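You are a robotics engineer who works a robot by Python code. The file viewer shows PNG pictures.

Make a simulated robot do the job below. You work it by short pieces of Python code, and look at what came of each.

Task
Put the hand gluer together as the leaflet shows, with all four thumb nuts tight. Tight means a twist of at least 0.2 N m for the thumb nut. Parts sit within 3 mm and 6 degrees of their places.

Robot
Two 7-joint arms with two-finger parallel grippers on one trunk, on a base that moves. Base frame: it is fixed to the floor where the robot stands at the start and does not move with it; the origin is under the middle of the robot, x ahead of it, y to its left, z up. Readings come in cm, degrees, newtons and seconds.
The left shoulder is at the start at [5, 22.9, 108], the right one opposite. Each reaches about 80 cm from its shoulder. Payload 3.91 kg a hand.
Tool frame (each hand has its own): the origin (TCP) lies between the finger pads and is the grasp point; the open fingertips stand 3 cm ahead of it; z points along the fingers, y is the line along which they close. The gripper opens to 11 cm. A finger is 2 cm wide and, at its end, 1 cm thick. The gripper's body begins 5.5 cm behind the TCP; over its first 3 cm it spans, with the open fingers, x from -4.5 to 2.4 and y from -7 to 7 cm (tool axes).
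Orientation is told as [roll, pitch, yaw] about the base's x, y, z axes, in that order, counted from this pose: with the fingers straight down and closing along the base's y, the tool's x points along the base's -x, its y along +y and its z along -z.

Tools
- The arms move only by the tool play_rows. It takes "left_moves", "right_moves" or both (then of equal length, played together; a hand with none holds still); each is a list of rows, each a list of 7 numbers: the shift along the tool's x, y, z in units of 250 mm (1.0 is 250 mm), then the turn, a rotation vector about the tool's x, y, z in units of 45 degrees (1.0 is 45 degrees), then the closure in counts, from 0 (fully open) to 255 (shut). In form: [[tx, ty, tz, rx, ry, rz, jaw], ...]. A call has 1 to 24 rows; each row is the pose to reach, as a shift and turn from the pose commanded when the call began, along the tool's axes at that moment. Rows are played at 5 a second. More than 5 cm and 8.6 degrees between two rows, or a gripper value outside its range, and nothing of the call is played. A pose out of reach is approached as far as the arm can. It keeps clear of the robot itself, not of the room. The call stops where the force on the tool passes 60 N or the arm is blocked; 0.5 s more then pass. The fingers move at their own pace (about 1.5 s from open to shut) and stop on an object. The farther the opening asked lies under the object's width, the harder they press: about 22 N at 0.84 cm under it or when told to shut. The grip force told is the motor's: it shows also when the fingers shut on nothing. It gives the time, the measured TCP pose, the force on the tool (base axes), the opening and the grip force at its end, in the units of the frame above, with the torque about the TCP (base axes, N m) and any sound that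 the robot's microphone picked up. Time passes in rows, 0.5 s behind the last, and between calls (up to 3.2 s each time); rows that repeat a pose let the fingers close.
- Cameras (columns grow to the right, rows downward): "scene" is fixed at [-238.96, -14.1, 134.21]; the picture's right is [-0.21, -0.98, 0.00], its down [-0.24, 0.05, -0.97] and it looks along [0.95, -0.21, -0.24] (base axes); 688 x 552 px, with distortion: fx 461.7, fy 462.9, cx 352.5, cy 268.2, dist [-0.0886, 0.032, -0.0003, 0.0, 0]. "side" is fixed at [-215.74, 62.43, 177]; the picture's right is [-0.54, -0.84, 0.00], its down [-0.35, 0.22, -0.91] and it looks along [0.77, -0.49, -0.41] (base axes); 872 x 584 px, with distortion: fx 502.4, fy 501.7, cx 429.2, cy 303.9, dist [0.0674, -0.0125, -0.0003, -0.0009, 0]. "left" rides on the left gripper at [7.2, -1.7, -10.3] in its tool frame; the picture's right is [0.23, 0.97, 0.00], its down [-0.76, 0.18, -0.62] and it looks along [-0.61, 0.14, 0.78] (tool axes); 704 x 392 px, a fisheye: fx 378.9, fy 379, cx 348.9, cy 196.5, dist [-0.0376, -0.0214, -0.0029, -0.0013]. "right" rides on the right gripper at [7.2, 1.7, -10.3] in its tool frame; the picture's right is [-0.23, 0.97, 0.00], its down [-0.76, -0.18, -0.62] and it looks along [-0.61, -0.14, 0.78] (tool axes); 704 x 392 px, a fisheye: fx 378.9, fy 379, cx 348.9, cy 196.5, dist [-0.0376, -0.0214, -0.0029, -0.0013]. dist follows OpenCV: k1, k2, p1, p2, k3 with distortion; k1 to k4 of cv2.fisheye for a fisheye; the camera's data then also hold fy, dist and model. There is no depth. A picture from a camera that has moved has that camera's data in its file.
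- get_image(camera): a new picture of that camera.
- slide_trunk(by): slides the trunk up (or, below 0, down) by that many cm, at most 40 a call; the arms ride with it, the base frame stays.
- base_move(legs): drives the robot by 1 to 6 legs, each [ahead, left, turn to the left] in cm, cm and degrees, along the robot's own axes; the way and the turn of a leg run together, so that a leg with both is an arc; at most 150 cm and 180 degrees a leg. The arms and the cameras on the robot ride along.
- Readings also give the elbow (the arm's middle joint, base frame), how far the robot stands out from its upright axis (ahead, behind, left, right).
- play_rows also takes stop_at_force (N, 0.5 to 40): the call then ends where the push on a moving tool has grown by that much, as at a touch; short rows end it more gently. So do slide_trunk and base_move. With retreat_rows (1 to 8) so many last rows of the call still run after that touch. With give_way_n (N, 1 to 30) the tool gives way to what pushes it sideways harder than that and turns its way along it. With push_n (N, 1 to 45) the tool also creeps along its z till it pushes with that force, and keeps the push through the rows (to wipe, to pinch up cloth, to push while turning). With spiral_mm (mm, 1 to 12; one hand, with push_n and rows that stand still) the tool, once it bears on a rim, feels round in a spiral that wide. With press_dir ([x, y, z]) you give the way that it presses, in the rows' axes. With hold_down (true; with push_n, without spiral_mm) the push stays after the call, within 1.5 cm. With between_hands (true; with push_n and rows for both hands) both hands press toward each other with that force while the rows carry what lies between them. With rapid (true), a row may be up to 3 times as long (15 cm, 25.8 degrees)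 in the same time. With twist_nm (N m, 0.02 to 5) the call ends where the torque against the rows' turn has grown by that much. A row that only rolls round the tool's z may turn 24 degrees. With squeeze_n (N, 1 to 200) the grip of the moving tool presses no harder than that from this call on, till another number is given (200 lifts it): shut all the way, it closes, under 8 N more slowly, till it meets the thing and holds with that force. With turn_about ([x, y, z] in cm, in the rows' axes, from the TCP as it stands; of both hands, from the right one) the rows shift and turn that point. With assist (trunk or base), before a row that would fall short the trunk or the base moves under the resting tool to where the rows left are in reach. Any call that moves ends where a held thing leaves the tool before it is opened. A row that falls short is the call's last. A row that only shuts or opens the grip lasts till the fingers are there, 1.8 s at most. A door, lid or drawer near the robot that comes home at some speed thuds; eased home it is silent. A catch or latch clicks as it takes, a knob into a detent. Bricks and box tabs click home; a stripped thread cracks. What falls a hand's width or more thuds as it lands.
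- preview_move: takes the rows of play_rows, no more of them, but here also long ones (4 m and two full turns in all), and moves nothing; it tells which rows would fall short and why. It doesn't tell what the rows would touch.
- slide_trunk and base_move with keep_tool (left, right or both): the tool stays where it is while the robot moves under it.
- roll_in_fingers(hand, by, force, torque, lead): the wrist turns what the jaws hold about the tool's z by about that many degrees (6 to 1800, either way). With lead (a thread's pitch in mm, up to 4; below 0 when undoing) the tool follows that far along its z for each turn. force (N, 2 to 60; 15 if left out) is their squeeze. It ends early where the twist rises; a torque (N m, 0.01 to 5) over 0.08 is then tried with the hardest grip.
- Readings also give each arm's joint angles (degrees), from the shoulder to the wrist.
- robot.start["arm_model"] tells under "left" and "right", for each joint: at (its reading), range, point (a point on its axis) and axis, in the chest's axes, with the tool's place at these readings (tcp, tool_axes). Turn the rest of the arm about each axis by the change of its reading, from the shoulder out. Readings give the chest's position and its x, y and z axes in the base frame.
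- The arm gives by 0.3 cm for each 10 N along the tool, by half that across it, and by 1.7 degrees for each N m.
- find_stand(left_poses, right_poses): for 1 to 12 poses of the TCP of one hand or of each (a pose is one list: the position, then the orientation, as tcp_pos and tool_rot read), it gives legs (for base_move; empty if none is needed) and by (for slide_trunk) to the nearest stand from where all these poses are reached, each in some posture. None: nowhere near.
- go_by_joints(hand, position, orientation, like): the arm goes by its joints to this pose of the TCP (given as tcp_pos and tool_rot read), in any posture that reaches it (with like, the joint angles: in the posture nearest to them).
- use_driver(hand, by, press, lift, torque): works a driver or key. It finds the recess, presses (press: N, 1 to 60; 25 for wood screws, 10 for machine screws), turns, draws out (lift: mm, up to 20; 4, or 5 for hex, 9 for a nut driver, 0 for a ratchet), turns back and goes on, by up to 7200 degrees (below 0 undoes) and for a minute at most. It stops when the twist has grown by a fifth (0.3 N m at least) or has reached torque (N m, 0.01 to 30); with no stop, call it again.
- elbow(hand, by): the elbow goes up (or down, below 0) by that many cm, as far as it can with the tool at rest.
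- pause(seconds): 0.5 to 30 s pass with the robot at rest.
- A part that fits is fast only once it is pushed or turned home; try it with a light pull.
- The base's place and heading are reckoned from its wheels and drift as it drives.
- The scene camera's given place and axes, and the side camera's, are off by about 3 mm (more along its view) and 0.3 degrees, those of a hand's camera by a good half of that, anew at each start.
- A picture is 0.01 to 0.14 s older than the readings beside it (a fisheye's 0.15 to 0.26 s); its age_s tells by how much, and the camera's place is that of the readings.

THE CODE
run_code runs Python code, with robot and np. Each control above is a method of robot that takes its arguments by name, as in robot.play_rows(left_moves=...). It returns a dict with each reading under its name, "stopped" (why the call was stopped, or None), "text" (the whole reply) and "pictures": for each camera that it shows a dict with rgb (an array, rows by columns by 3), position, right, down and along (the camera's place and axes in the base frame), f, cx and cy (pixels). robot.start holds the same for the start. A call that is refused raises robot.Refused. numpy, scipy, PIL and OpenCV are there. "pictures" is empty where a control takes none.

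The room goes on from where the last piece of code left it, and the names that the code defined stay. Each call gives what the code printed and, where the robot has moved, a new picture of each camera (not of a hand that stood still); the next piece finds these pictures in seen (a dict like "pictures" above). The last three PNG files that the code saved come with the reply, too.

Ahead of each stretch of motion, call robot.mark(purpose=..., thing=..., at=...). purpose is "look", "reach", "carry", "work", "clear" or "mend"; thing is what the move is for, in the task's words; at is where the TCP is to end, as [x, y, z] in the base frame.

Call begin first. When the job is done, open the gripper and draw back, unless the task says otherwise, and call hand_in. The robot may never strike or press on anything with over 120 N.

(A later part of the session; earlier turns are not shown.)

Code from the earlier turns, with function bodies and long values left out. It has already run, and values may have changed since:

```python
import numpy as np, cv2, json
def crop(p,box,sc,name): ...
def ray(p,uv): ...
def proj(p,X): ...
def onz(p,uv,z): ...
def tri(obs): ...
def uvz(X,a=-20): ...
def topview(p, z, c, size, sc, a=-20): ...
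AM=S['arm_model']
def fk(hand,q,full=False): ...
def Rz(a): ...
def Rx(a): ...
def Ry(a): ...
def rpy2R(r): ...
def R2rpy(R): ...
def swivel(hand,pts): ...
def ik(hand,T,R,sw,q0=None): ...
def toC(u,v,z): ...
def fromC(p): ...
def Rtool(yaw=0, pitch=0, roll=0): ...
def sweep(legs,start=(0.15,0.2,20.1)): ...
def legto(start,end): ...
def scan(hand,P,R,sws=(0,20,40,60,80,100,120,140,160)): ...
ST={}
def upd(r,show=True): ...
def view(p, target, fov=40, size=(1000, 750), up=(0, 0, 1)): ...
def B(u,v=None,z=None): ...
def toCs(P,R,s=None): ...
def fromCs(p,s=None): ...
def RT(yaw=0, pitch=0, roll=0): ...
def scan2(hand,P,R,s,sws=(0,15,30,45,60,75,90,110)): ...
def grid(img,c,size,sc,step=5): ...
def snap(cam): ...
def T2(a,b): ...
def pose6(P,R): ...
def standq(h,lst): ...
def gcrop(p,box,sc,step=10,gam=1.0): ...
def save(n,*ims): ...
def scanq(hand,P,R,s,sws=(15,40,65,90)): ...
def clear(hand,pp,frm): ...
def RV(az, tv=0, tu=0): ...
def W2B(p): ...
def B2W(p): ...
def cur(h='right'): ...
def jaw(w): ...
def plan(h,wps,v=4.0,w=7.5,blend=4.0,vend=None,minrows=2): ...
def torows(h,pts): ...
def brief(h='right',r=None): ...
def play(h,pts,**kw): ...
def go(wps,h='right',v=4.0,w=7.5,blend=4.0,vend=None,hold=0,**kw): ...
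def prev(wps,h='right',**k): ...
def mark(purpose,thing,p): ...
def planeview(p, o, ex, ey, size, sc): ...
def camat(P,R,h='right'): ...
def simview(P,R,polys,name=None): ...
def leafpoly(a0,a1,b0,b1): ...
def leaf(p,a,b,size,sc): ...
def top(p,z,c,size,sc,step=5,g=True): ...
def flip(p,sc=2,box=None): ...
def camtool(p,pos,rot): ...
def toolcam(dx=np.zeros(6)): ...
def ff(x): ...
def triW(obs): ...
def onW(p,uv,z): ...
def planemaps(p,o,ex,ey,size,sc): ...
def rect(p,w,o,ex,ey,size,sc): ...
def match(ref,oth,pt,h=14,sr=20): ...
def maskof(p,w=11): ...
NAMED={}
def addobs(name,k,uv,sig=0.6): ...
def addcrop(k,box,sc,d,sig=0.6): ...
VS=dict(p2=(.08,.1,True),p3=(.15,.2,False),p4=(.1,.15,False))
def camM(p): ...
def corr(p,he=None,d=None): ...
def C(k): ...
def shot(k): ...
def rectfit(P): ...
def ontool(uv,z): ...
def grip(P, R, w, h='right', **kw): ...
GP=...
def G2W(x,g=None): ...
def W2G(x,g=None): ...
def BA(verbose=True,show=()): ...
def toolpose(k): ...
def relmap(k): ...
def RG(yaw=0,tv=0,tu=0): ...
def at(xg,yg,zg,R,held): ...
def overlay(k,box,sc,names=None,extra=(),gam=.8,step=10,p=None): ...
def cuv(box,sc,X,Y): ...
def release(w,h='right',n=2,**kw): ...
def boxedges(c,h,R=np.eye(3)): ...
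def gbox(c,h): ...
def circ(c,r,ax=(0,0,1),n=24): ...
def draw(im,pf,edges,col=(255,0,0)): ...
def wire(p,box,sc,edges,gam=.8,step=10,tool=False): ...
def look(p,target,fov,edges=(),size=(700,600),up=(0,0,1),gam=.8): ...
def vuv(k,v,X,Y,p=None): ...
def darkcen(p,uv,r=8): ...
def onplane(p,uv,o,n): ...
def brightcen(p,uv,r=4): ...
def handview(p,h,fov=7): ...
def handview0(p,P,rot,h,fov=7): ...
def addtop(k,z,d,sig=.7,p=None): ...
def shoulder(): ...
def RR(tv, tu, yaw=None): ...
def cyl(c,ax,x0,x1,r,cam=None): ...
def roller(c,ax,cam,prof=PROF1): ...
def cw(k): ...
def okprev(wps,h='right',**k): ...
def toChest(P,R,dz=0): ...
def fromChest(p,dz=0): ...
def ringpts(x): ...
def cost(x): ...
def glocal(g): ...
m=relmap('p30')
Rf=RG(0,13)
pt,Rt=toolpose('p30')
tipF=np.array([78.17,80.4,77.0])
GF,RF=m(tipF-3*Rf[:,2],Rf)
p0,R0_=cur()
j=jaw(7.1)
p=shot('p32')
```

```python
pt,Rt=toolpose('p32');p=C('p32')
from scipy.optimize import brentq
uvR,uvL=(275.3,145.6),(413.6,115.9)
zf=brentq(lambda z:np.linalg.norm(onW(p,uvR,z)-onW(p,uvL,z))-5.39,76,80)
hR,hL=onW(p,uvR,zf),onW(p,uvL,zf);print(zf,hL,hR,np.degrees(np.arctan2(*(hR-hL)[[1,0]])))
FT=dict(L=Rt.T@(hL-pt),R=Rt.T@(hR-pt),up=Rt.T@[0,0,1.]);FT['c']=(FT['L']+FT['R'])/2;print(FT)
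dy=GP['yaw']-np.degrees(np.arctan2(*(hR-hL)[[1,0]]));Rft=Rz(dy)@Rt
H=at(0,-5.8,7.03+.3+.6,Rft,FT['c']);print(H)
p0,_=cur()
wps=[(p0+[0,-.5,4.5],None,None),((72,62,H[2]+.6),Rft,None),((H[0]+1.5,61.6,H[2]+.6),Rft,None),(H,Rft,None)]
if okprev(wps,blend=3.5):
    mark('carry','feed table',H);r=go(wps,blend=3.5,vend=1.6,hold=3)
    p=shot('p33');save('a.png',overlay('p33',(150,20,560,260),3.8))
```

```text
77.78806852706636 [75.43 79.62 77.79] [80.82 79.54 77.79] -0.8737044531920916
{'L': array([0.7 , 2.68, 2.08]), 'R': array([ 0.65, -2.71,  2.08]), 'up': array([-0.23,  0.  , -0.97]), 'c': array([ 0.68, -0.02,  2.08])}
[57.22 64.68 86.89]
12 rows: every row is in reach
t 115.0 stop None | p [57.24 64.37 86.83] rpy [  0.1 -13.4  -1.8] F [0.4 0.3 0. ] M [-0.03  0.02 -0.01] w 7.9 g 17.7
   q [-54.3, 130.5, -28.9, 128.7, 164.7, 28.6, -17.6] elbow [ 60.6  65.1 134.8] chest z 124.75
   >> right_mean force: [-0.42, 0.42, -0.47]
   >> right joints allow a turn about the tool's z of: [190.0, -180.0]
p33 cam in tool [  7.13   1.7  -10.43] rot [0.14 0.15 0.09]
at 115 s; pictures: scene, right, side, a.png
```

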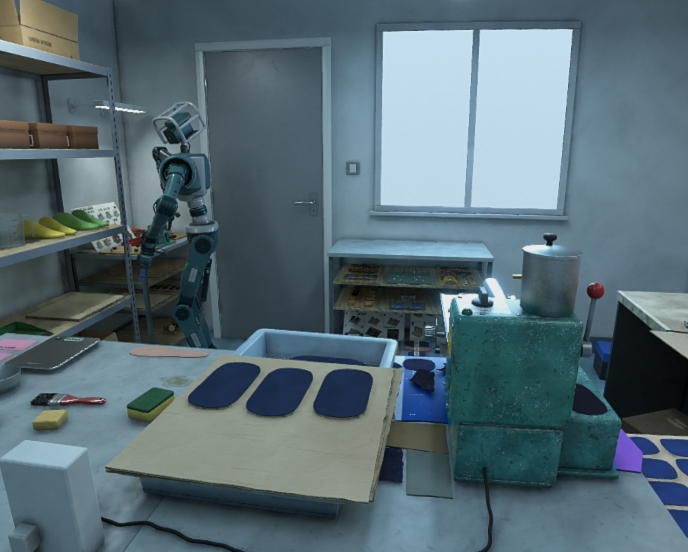

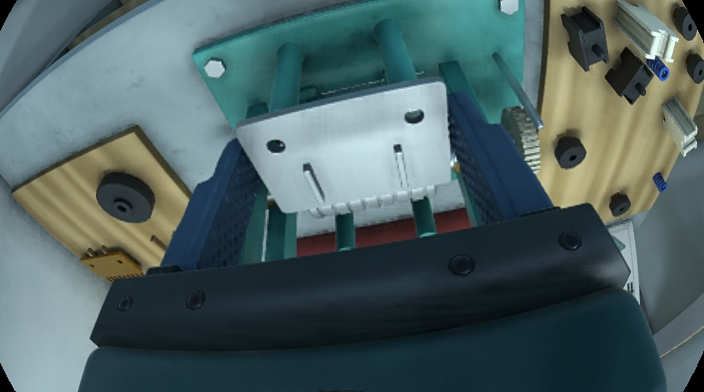

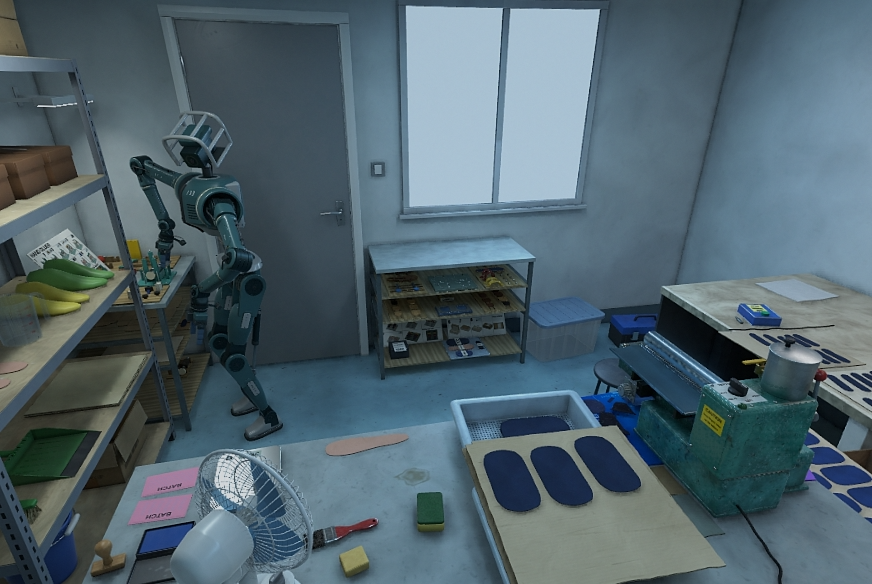

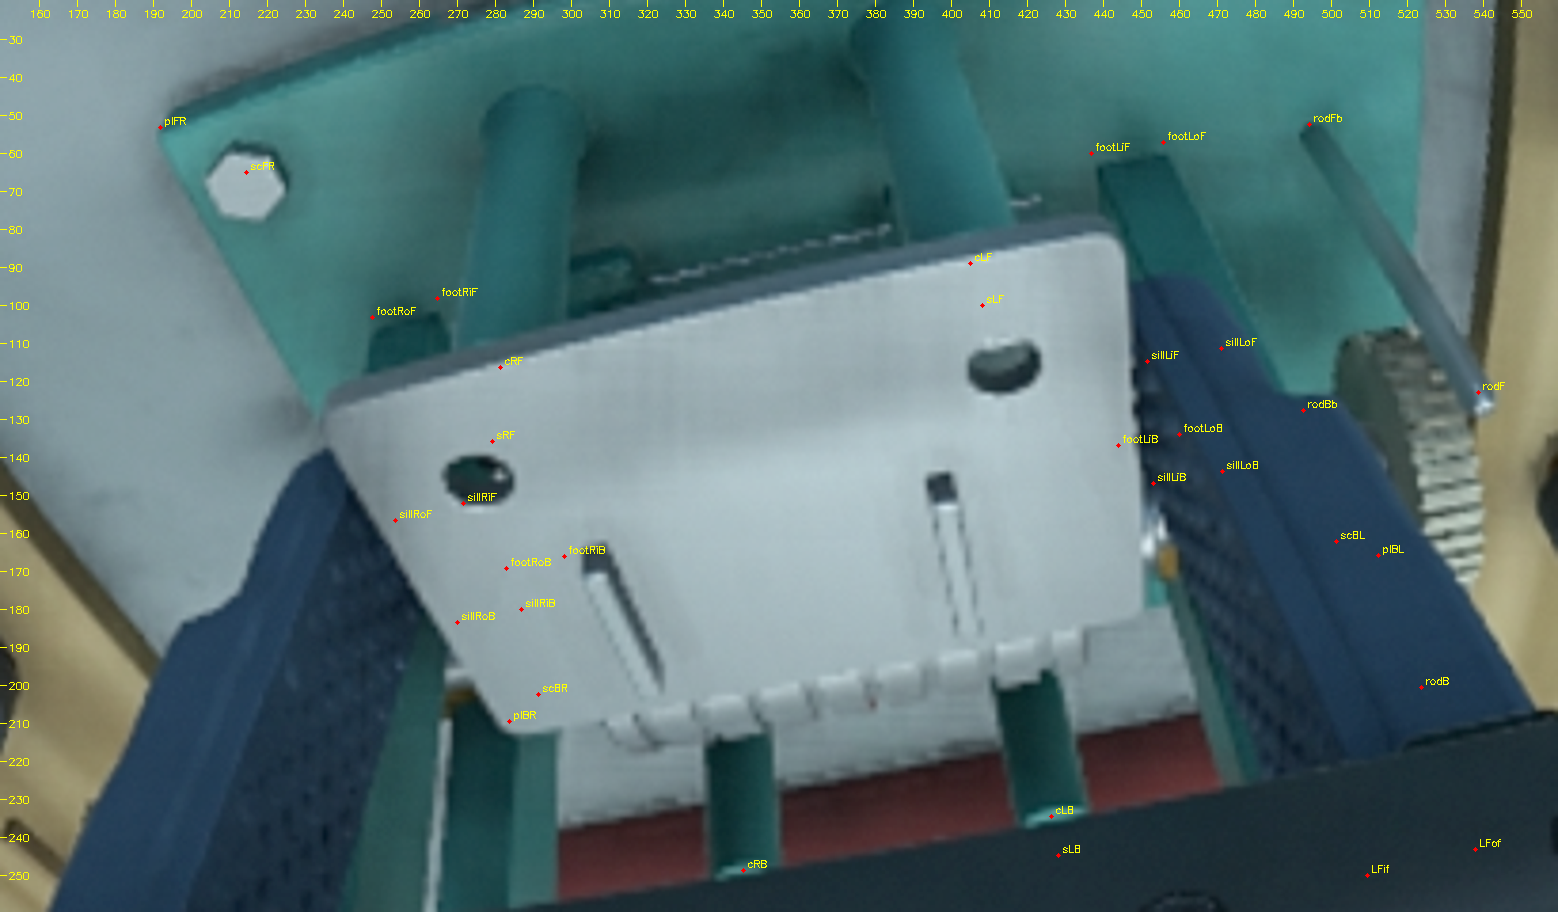

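```python
save('a.png',overlay('p33',(180,30,330,160),9))
save('b.png',overlay('p33',(370,0,560,140),8))
print([k for k in NAMED if k in glocal(GP)], [k for k in NAMED if k not in glocal(GP)])
```

```text
['scFR', 'scFL', 'scBR', 'plFR', 'plBL', 'sRF', 'sLF', 'sLB', 'sRB', 'tLF', 'tLB', 'tRB', 'rodF', 'rodFb', 'rodBb', 'plBR', 'tRF', 'RFof', 'RFif', 'RFob', 'RBof', 'RBif', 'RBib', 'RBob', 'sillRiF', 'sillRiB', 'sillRoB', 'footRiF', 'footRiB', 'LFif', 'LFof', 'LFob', 'LFib', 'footLiF', 'footLoF', 'scBL', 'LBif', 'LBof', 'LBib', 'LBob', 'plFL', 'rodB', 'footLoB', 'footRoF', 'footLiB', 'cLB', 'cRB', 'cRF', 'cLF'] ['n1', 'n2', 'n4', 'gNL', 'gNR', 'gFR', 'gFL', 'gbNL', 'gbNR', 'BbNL', 'BtNL', 'BtNR', 'AtNL', 'AtNR', 'AtFR', 'AtFL', 'AbNL', 'AbNR', 'BbFL', 'n3', 'BtFL', 'BtFR', 'trBL', 'trBR', 'trFR', 'trFL', 'trbFL', 'trbBL', 'scrL', 'scrR', 'tabL', 'tabR', 'whl']
at 115 s; pictures: a.png, b.png
```

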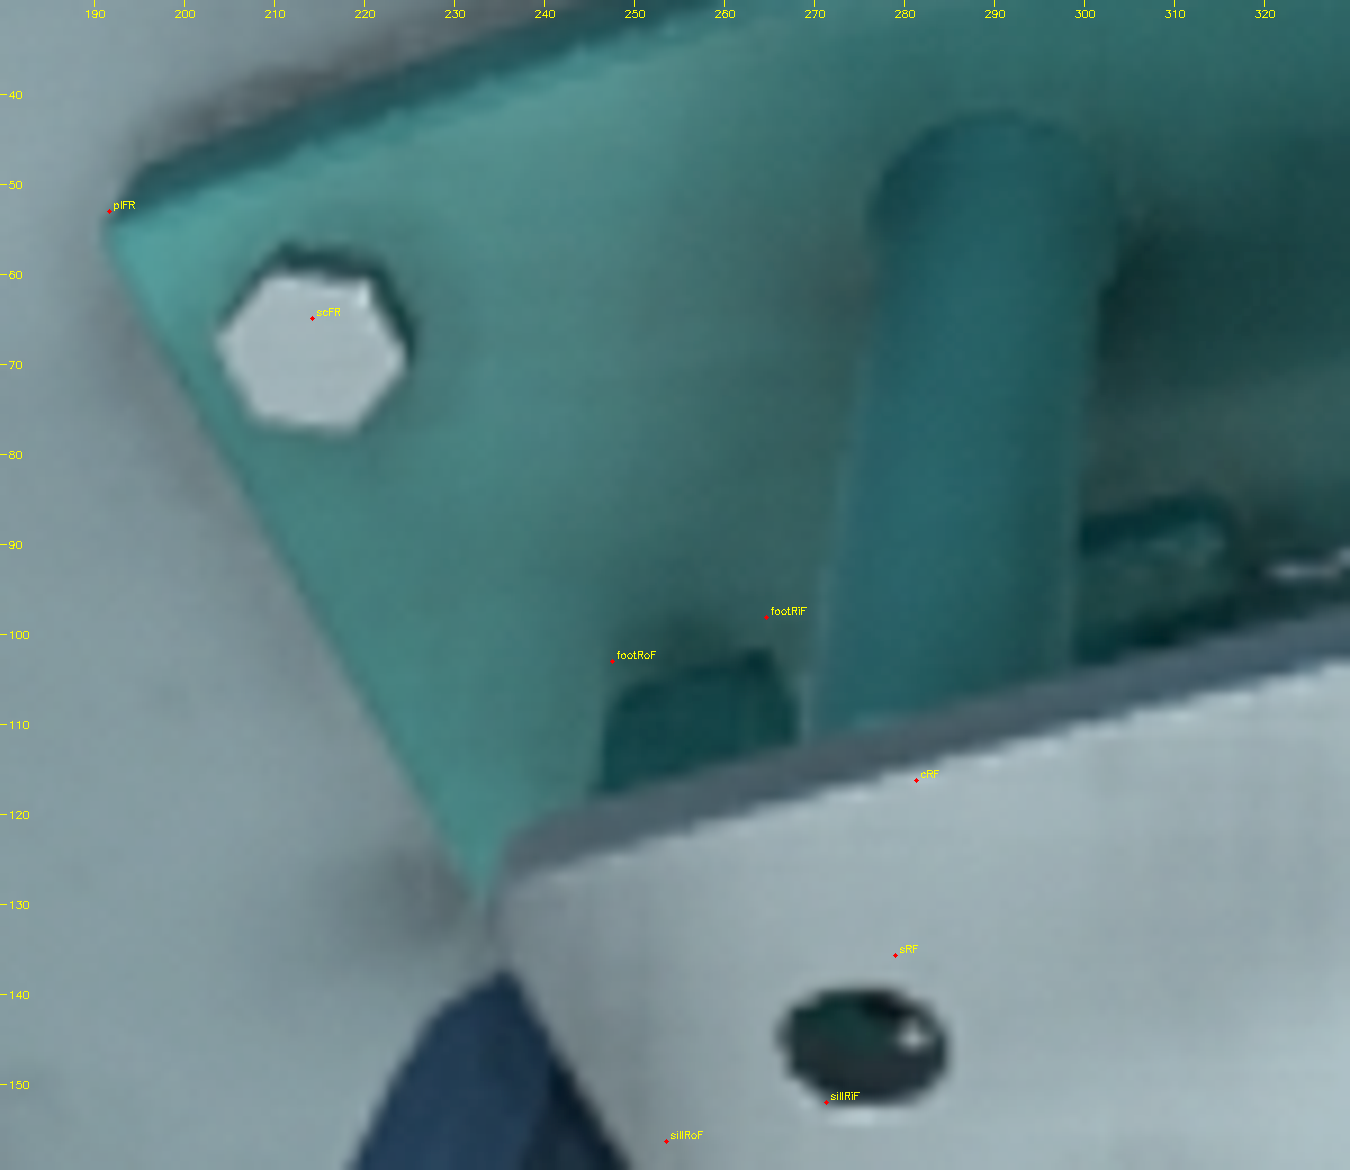

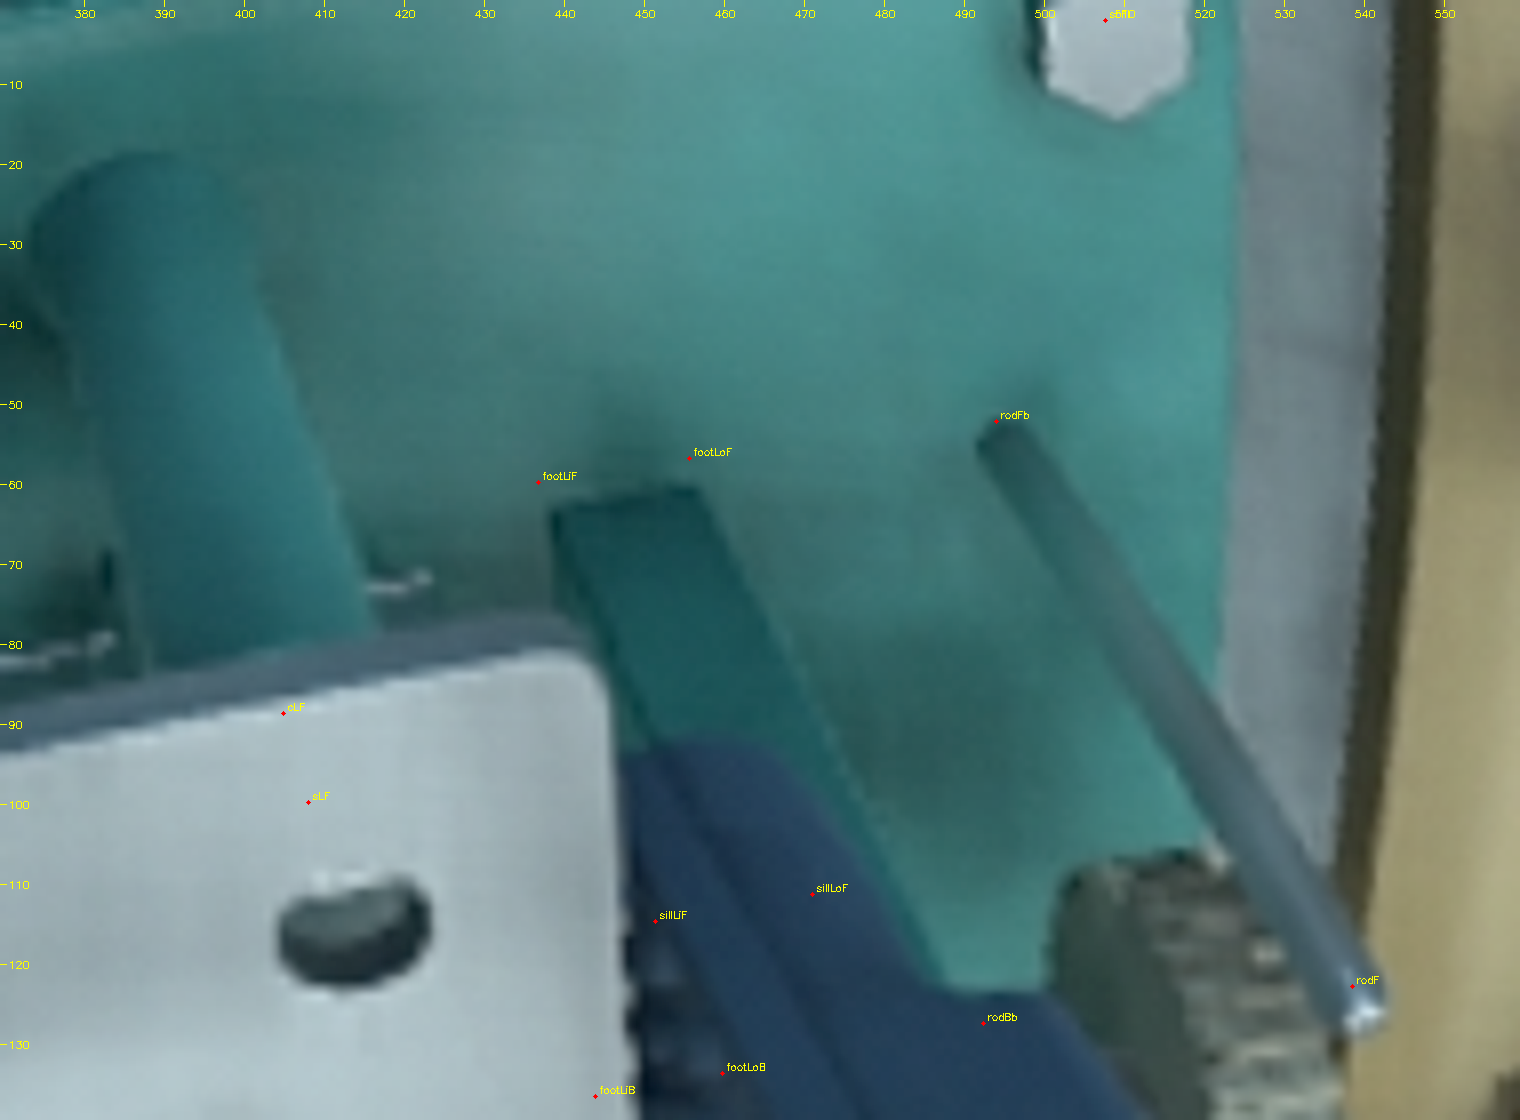

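```python
k='p33';VS[k]=(.11,.18,False)
addcrop(k,(180,30),9,dict(scFR=(312,350),plFR=(102,228),footRoF=(612,693),footRiF=(768,647)))
addcrop(k,(370,0),8,dict(scFL=(1118,45),footLiF=(550,510),footLoF=(698,485),rodFb=(1005,445),rodF=(1364,1015)))
HE,DV,XP=BA(False,());print(DV[k],{a:round(b,2) for a,b in GP.items()})
pt,Rt=toolpose(k);p=C(k)
for s in 'LR': print(s,W2G(pt+Rt@FT[s]))
print('up',Rz(-GP['yaw'])@Rt@FT['up'])
cam=B2W(p['position']);E=[]
for sx in(-1,1):
    for sy in(-1,1):
        c=G2W([sx*GP['sx'],sy*GP['sy'],0]);E+=cyl(c,(0,0,1),0,5.78,.7,cam)+cyl(c,(0,0,1),5.78,7.03 if sx>0 else 6.55,.28,cam)
save('a.png',wire(p,(240,10,470,260),5,E))
```

```text
[ 0.   -0.03 -0.15 -0.13  0.09  0.02] {'u': 57.35, 'v': 70.29, 'z': 76.8, 'yaw': -1.23, 'a': 5.8, 't': 0.58, 'yi': 1.51, 'yo': 3.16, 'H': 12.5, 'sill': 2.87, 'hF': 14.02, 'hB': 13.44, 'sx': 2.69, 'sy': 5.8, 'sL': 6.54, 'sR': 7.02, 'rx': -8.81, 'ry': 3.12, 'rh': 6.44, 'px0': -10.77, 'px1': 8.07, 'py': 7.72, 'cx0': -9.61, 'cx1': 6.98, 'cy': 6.58, 'ch': 0.34, 'ys': 1.29, 'sH': 5.77}
L [-2.7  -6.1   7.65]
R [ 2.69 -6.11  7.67]
up [-0.  0.  1.]
at 115 s; pictures: a.png
```

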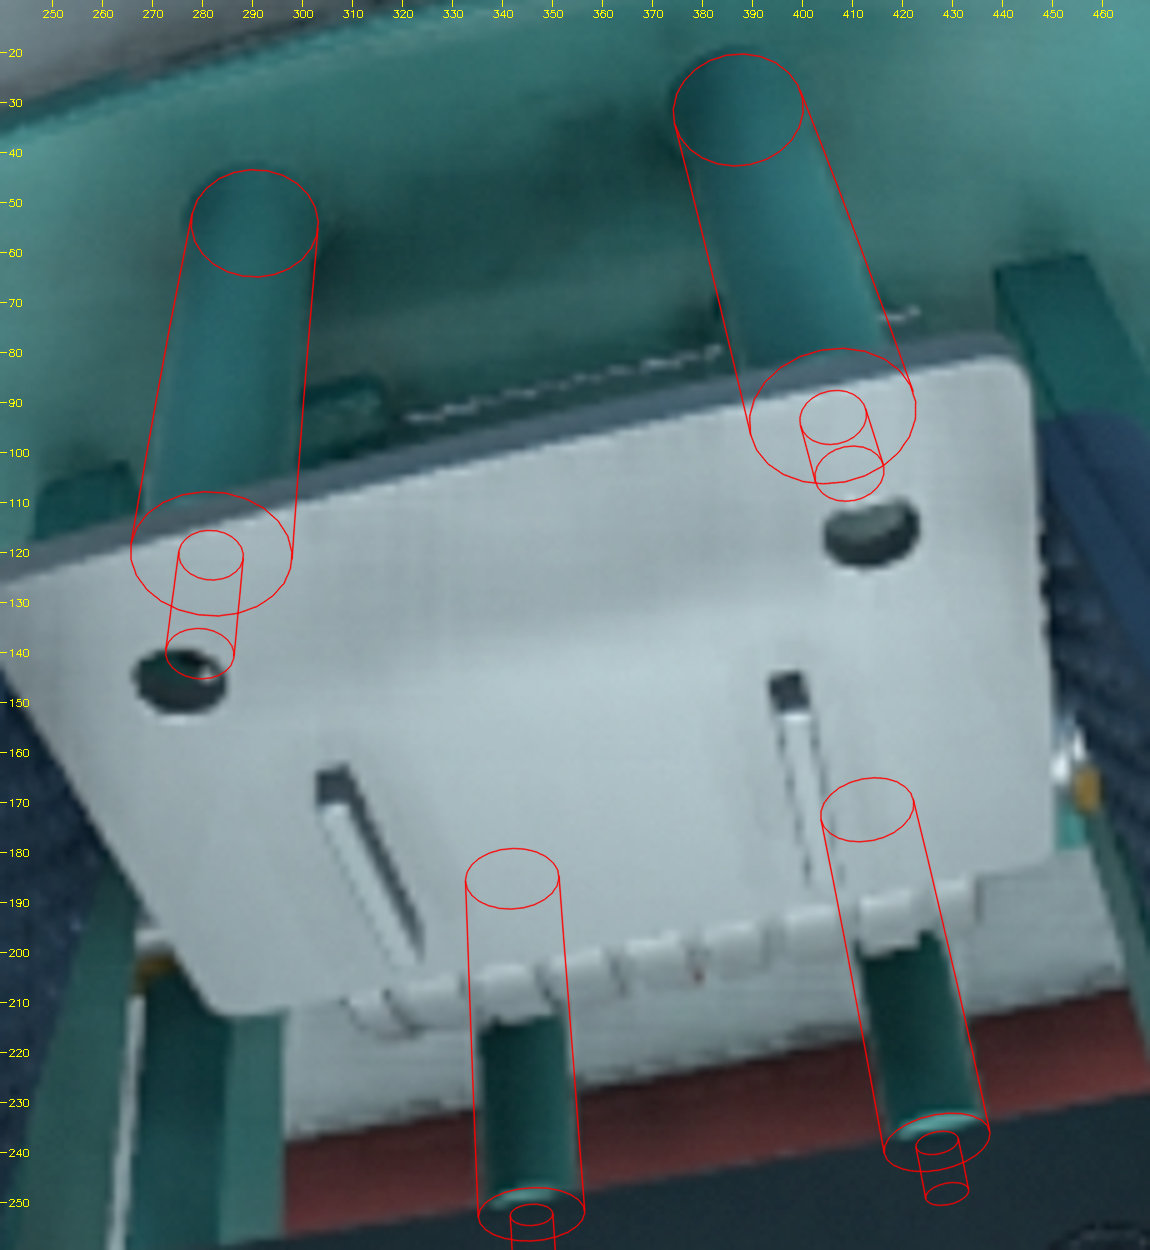

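```python
m=relmap('p33');pt,Rt=toolpose('p33')
A=m(at(0,-5.8,7.5,Rt,FT['c']),Rt);B=m(at(0,-5.8,6.0,Rt,FT['c']),Rt)
wps=[(A[0],A[1],None),(B[0],B[1],None)]
if okprev(wps,v=.35,blend=.15):
    mark('carry','feed table',B[0]);r=go(wps,v=.35,blend=.15,stop_at_force=4,hold=2)
    p=shot('p34');pt,Rt=toolpose('p34');print(W2G(pt+Rt@FT['c']));save('a.png',wire(p,(200,10,520,260),4.5,E))
```

```text
8 rows: every row is in reach
t 117.3 stop stopped in row 9 (right hand): the force on the tool changed by as much as was asked; the commanded pose now lies on the row's line, as far along as the tool got | p [57.13 64.86 85.17] rpy [  0.1 -13.4  -1.8] F [-0.1 -0.7  0.4] M [-0.05  0.03  0.  ] w 7.9 g 18.1
   q [-59.1, 129.9, -25.2, 126.0, 164.6, 29.1, -16.8] elbow [ 60.4  66.2 132.9] chest z 124.81
   >> right joints allow a turn about the tool's z of: [180.0, -170.0]
   >> stopped in row 9 (right hand): the force on the tool changed by as much as was asked; the commanded pose now lies on the row's line, as far along as the tool got
p34 cam in tool [  7.32   1.56 -10.62] rot [0.15 0.21 0.12]
[ 0.02 -5.79  6.31]
at 117 s; pictures: scene, right, side, a.png
```

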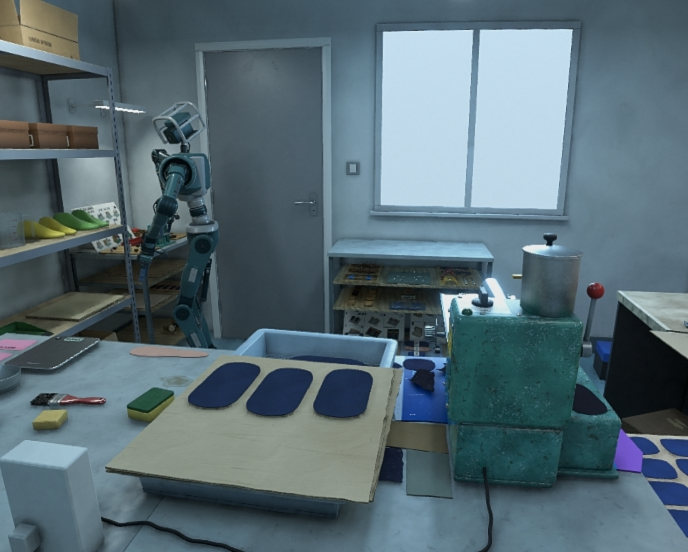

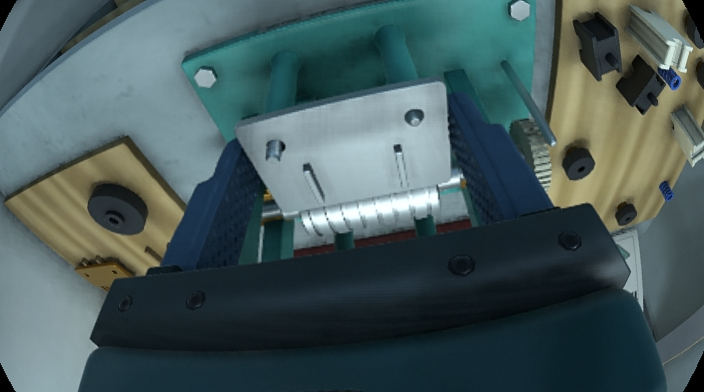

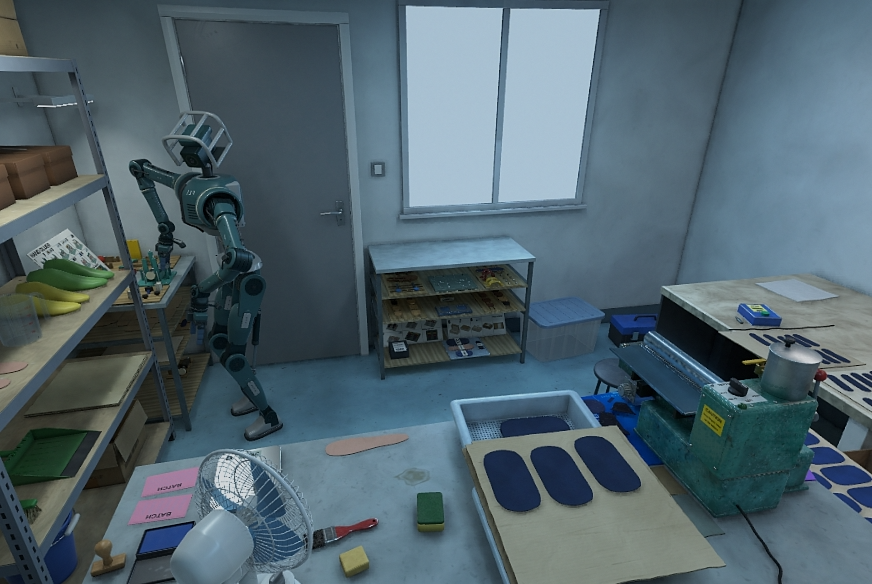

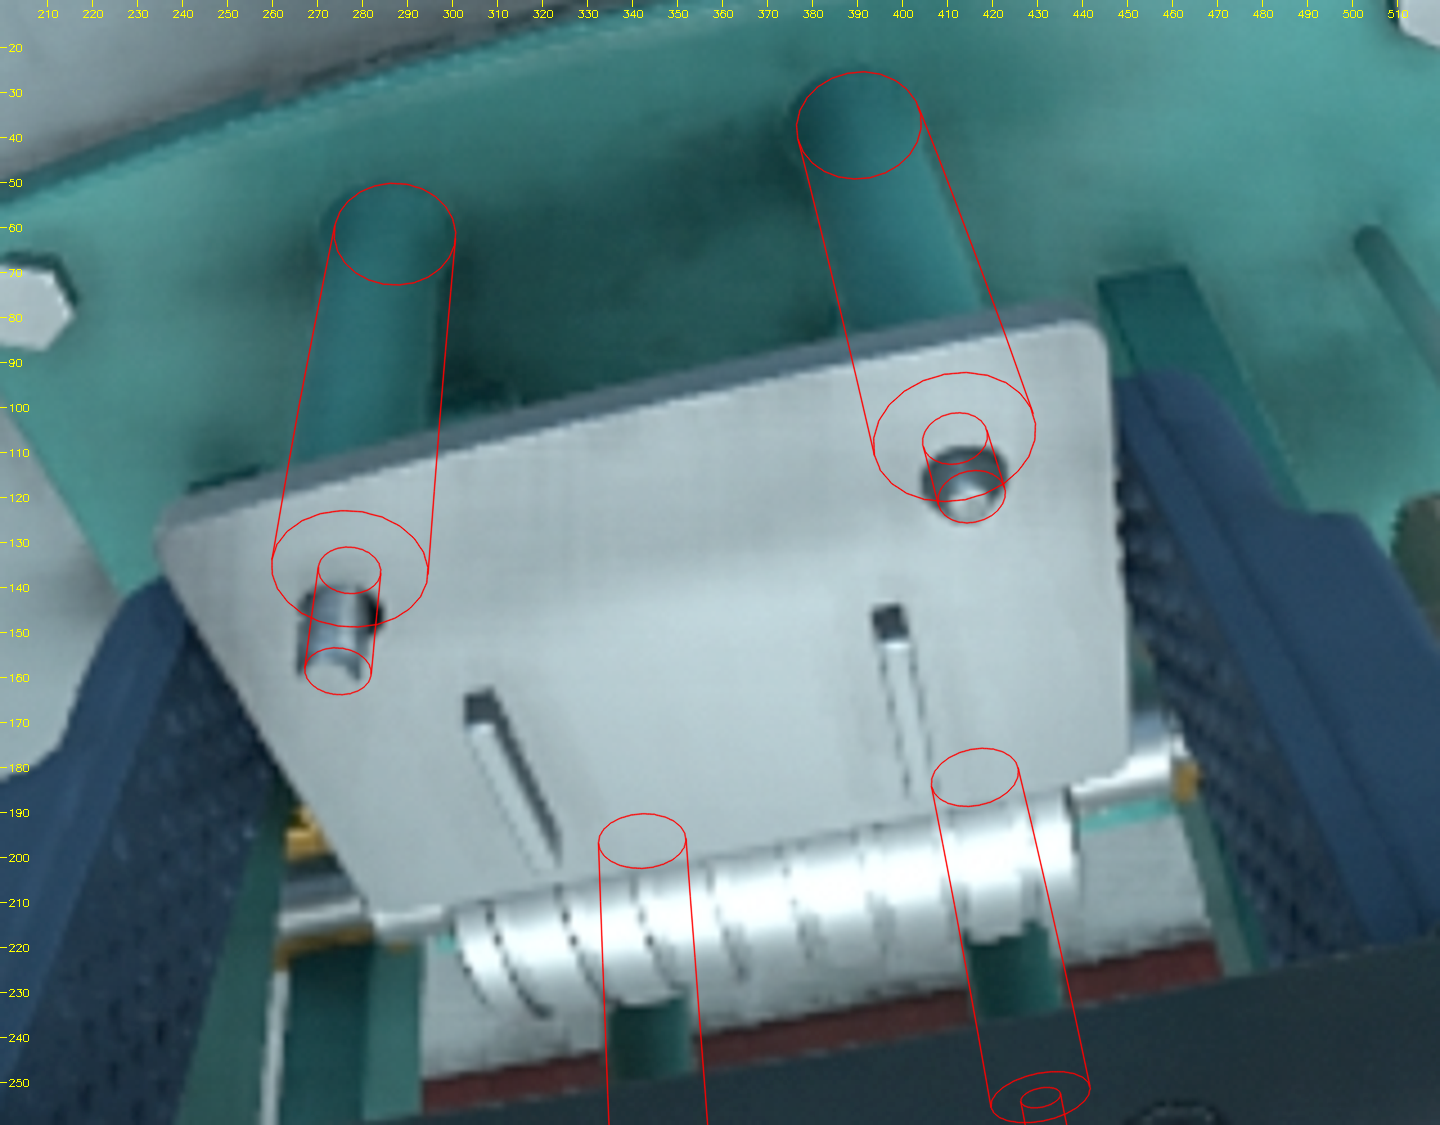

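```python
a,v=look(C('p31'),(89,81,77.6),30,size=(750,600));b,v=look(C('p18'),(89,81,77.6),38,size=(750,600))
save('a.png',a,b)
save('b.png',top(C('p31'),77.7,(89,81),(11,9),70,1),top(C('p18'),77.6,(89,81),(11,9),70,1))
print(AM['right']['range'])
def scan(P,R,dz=0,sws=(20,40,60,80,100),q0=None):
    T,Rc=toChest(np.array(P,float)-[0,0,dz],R)
    for sw in sws:
        q,e,s,pts=ik('right',T,Rc,sw,q0 if q0 is not None else [10,80,-60,60,110,-30,0]);print('  sw',sw,np.round(q),'err %.2f'%e,'sw %.0f'%s)
```

```text
[[-66.0, 170.0], [-23.0, 147.0], [-147.0, 147.0], [2.0, 144.0], [-164.0, 164.0], [-115.0, 115.0], [-172.0, 172.0]]
at 117 s; pictures: a.png, b.png
```

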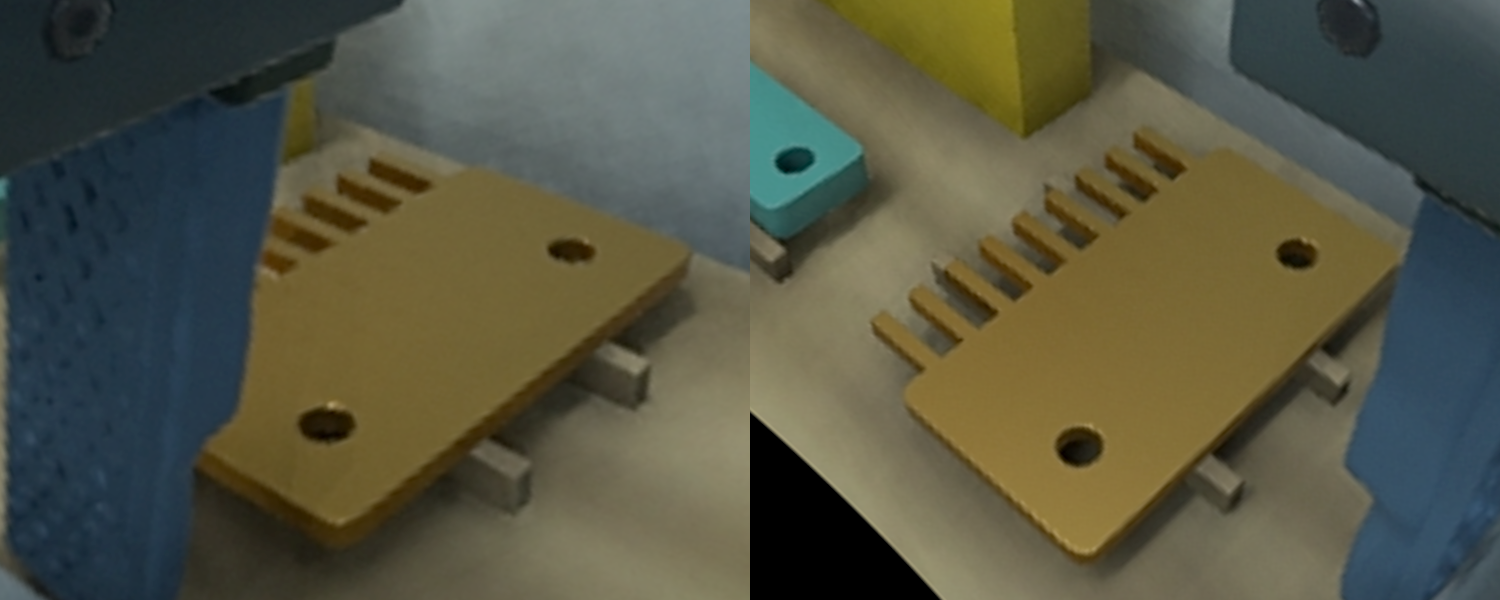

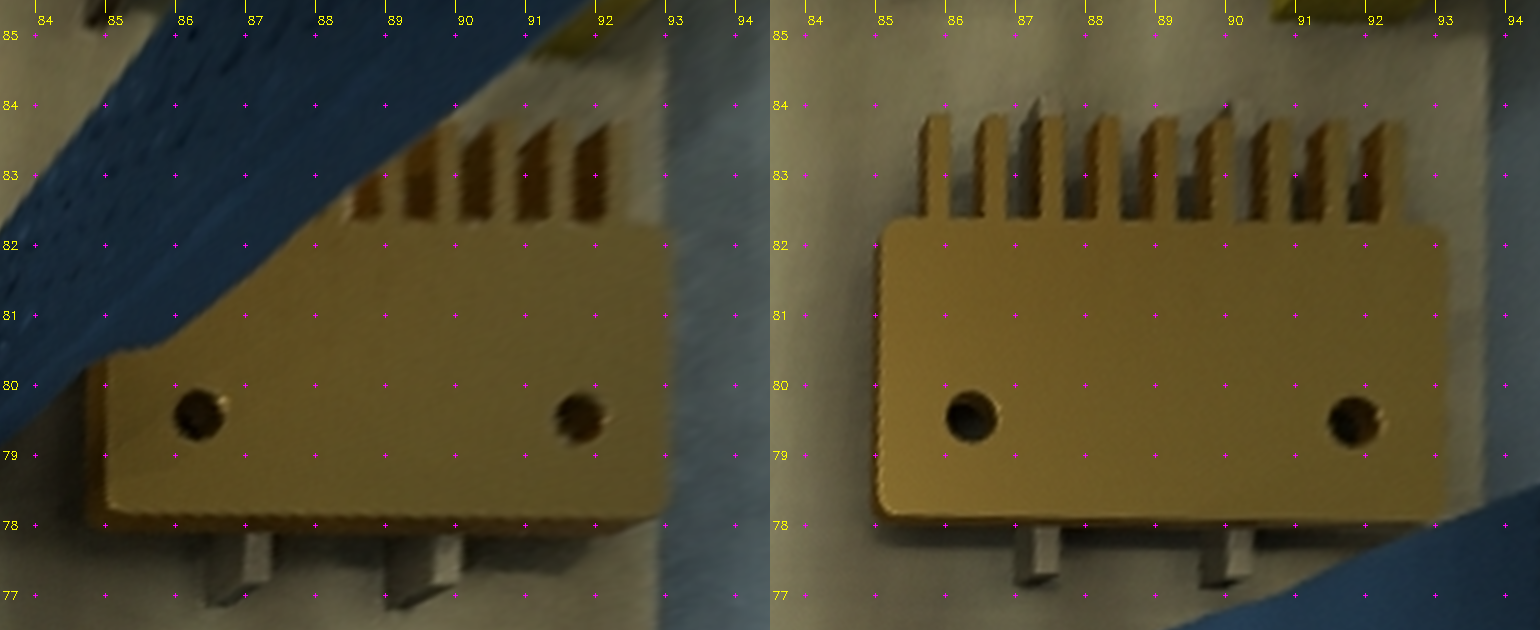

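```python
def scan(P,R,cz,sws=(20,40,60,80,100),q0s=([10,80,-60,60,110,-30,0],[40,40,0,70,0,-60,0],[10,80,-60,60,110,-30,120],[10,80,-60,60,110,-30,-120])):
    T,Rc=toChest(np.array(P,float),R,cz-ST['chest position'][2])
    for sw in sws:
        o=[]
        for q0 in q0s:
            q,e,s,pts=ik('right',T,Rc,sw,q0)
            if e<.1 and abs(s-sw)<8 and not any(np.abs(q-x).max()<12 for x in o): o.append(np.round(q))
        print('  sw',sw,[x.astype(int).tolist() for x in o])
for cz in (105,112):
    print('cz',cz,'pick');scan((86.2,80.95,80.05),RG(-90,0,2),cz)
    print('place');scan(G2W((2.9,4.3,9)),RG(90,-6,-2),cz)
for cz in (118,125):
    print('cz',cz,'place');scan(G2W((2.9,4.3,9)),RG(90,-6,-2),cz)
```

```text
cz 105 pick
  sw 20 [[24, 59, 40, 47, 19, -105, 53], [24, 59, 40, 47, -161, 105, -127]]
  sw 40 [[15, 66, 30, 47, 39, -101, 60], [15, 66, 30, 47, -141, 101, -120]]
  sw 60 [[5, 73, 20, 47, 58, -95, 66], [5, 73, 20, 47, -122, 95, -114]]
  sw 80 [[-4, 81, 11, 47, 77, -88, 69], [-4, 81, 11, 47, -103, 88, -111]]
  sw 100 [[-12, 88, 0, 47, 95, -80, 70], [-12, 88, 0, 47, -85, 80, -110]]
place
  sw 20 []
  sw 40 []
  sw 60 [[163, 112, -145, 108, 79, -115, -60]]
  sw 80 [[132, 102, -126, 108, 89, -102, -58]]
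  sw 100 [[50, 102, -57, 108, 100, -86, -60]]
cz 112 pick
  sw 20 [[23, 56, 40, 40, 18, -95, 52]]
  sw 40 [[16, 61, 28, 40, 37, -92, 58]]
  sw 60 [[10, 68, 14, 40, 56, -87, 63]]
  sw 80 [[8, 74, -3, 40, 74, -81, 66]]
  sw 100 [[18, 81, -32, 40, 93, -74, 67]]
place
  sw 20 []
  sw 40 []
  sw 60 []
  sw 80 [[146, 107, -147, 106, 80, -96, -60]]
  sw 100 [[81, 98, -96, 106, 92, -80, -59]]
cz 118 place
  sw 20 []
  sw 40 []
  sw 60 []
  sw 80 []
  sw 100 [[126, 98, -147, 103, 86, -75, -60]]
cz 125 place
  sw 20 [[1, 23, 35, 95, 20, -115, -98]]
  sw 40 [[-7, 35, 25, 95, 38, -108, -84]]
  sw 60 [[-14, 49, 16, 95, 54, -97, -73]]
  sw 80 [[-19, 63, 6, 95, 67, -84, -66]]
  sw 100 [[-18, 78, -8, 95, 79, -69, -61]]
at 117 s; pictures: none, as the robot has not moved
```

```python
p0,R0_=cur();Rs=RV(-90.85,0,2)
HS=np.array([86.1,80.95,82.6])
for dz in (13,15):
    wps=[(p0+[0,-1,5],None,None),(p0+[3,-1,10.5],RG(-10,10),None),((72,70,96.5),RG(-45,5,2),None),(HS+[0,0,dz],Rs,jaw(6.9))]
    print(okprev(wps))
```

```text
16 rows: every row is in reach
True
16 rows: every row is in reach
True
at 117 s; pictures: scene, side
```

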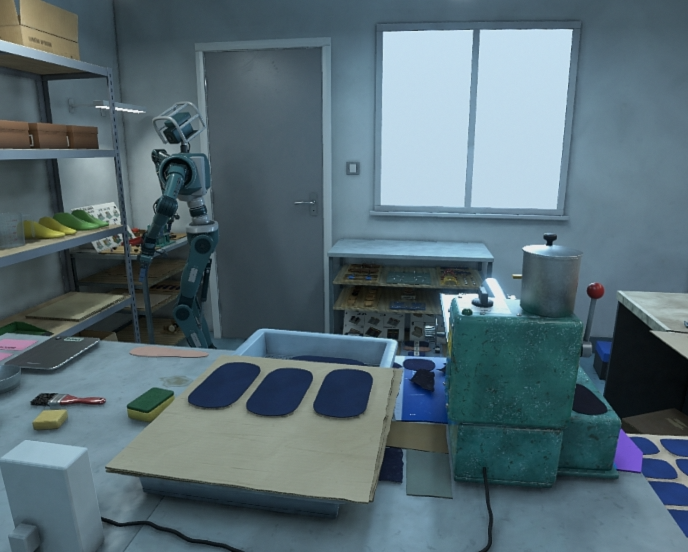

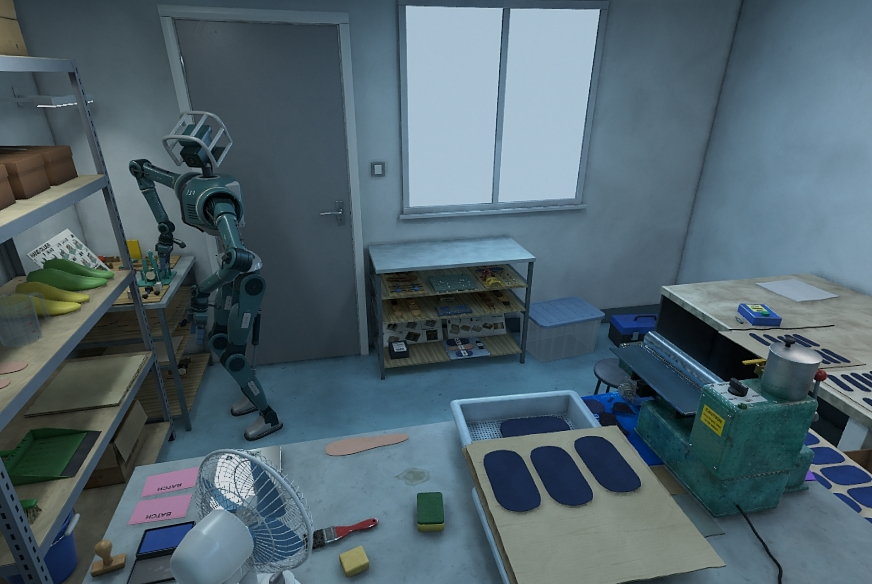

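```python
mark('clear','feed table',p0+[0,-1,5])
r=release(8.9)
p0,R0_=cur()
wps=[(p0+[0,-1,5],None,None),(p0+[3,-1,10.5],RG(-10,10),None),((72,70,96.5),RG(-45,5,2),None),(HS+[0,0,14],Rs,jaw(6.9))]
if okprev(wps):
    mark('reach','scraper',HS);r=go(wps,hold=1)
    p=shot('p35');print(toolpose('p35'))
```

```text
t 118.0 stop None | p [57.13 64.87 85.17] rpy [  0.1 -13.4  -1.8] F [ 0.2  0.2 -0.8] M [-0.01  0.02  0.02] w 8.91 g 0.1
   q [-59.1, 129.9, -25.2, 126.0, 164.6, 29.1, -16.8] elbow [ 60.4  66.2 132.9] chest z 124.81
   >> right_mean force: [-0.11, -0.09, 0.03]
   >> right joints allow a turn about the tool's z of: [180.0, -170.0]
16 rows: every row is in reach
t 121.6 stop None | p [86.21 80.9  96.74] rpy [ -0.2  -2.  -91.1] F [-0.8  0.5  0.5] M [ 0.02 -0.02  0.02] w 6.91 g 0.0
   q [-50.7, 101.9, 0.1, 43.0, 134.4, -63.6, 61.0] elbow [ 70.1  58.  127.2] chest z 124.84
   >> right joints allow a turn about the tool's z of: [120.0, -230.0]
p35 cam in tool [  7.21   1.79 -10.36] rot [0.11 0.15 0.  ]
(array([86.19, 81.04, 96.65]), array([[-1.  ,  0.02,  0.03],
       [ 0.02,  1.  , -0.01],
       [-0.03, -0.01, -1.  ]]))
at 122 s; pictures: scene, right, side
```

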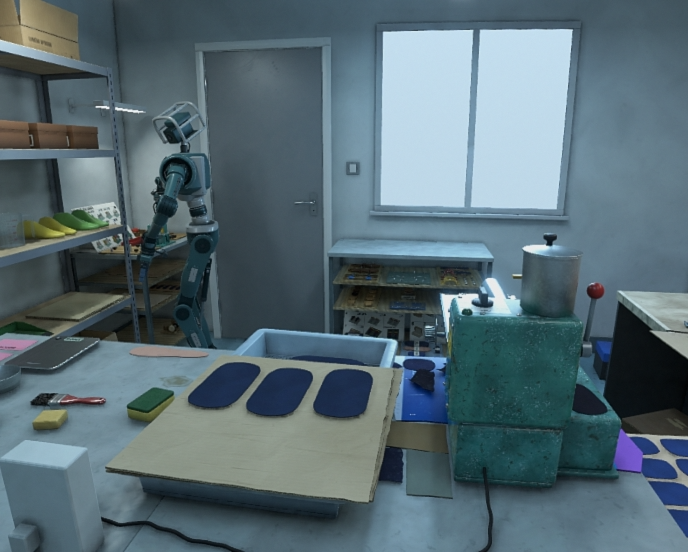

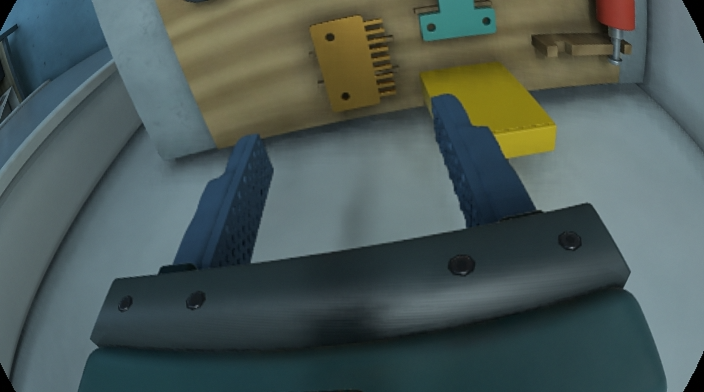

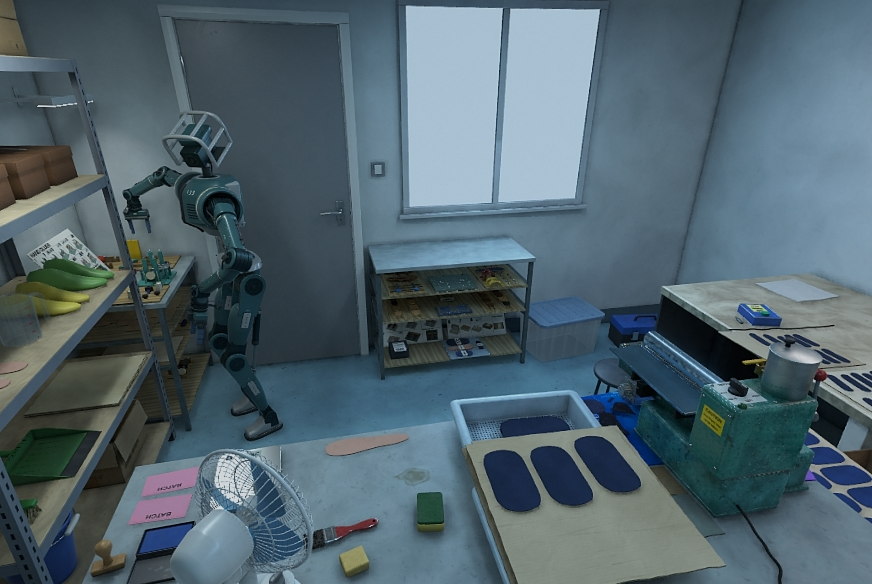

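```python
p=C('p35')
save('a.png',gcrop(p,(400,30,600,180),7))
for k in ('p17','p18'):
    pass
save('b.png',gcrop(C('p17'),(560,0,704,230),5),gcrop(C('p25'),(60,130,260,290),5))
print(onW(p,(421,73),76.8),onW(p,(498,62),76.8))
```

```text
[91.65 86.16 76.8 ] [91.78 93.24 76.8 ]
at 122 s; pictures: a.png, b.png
```

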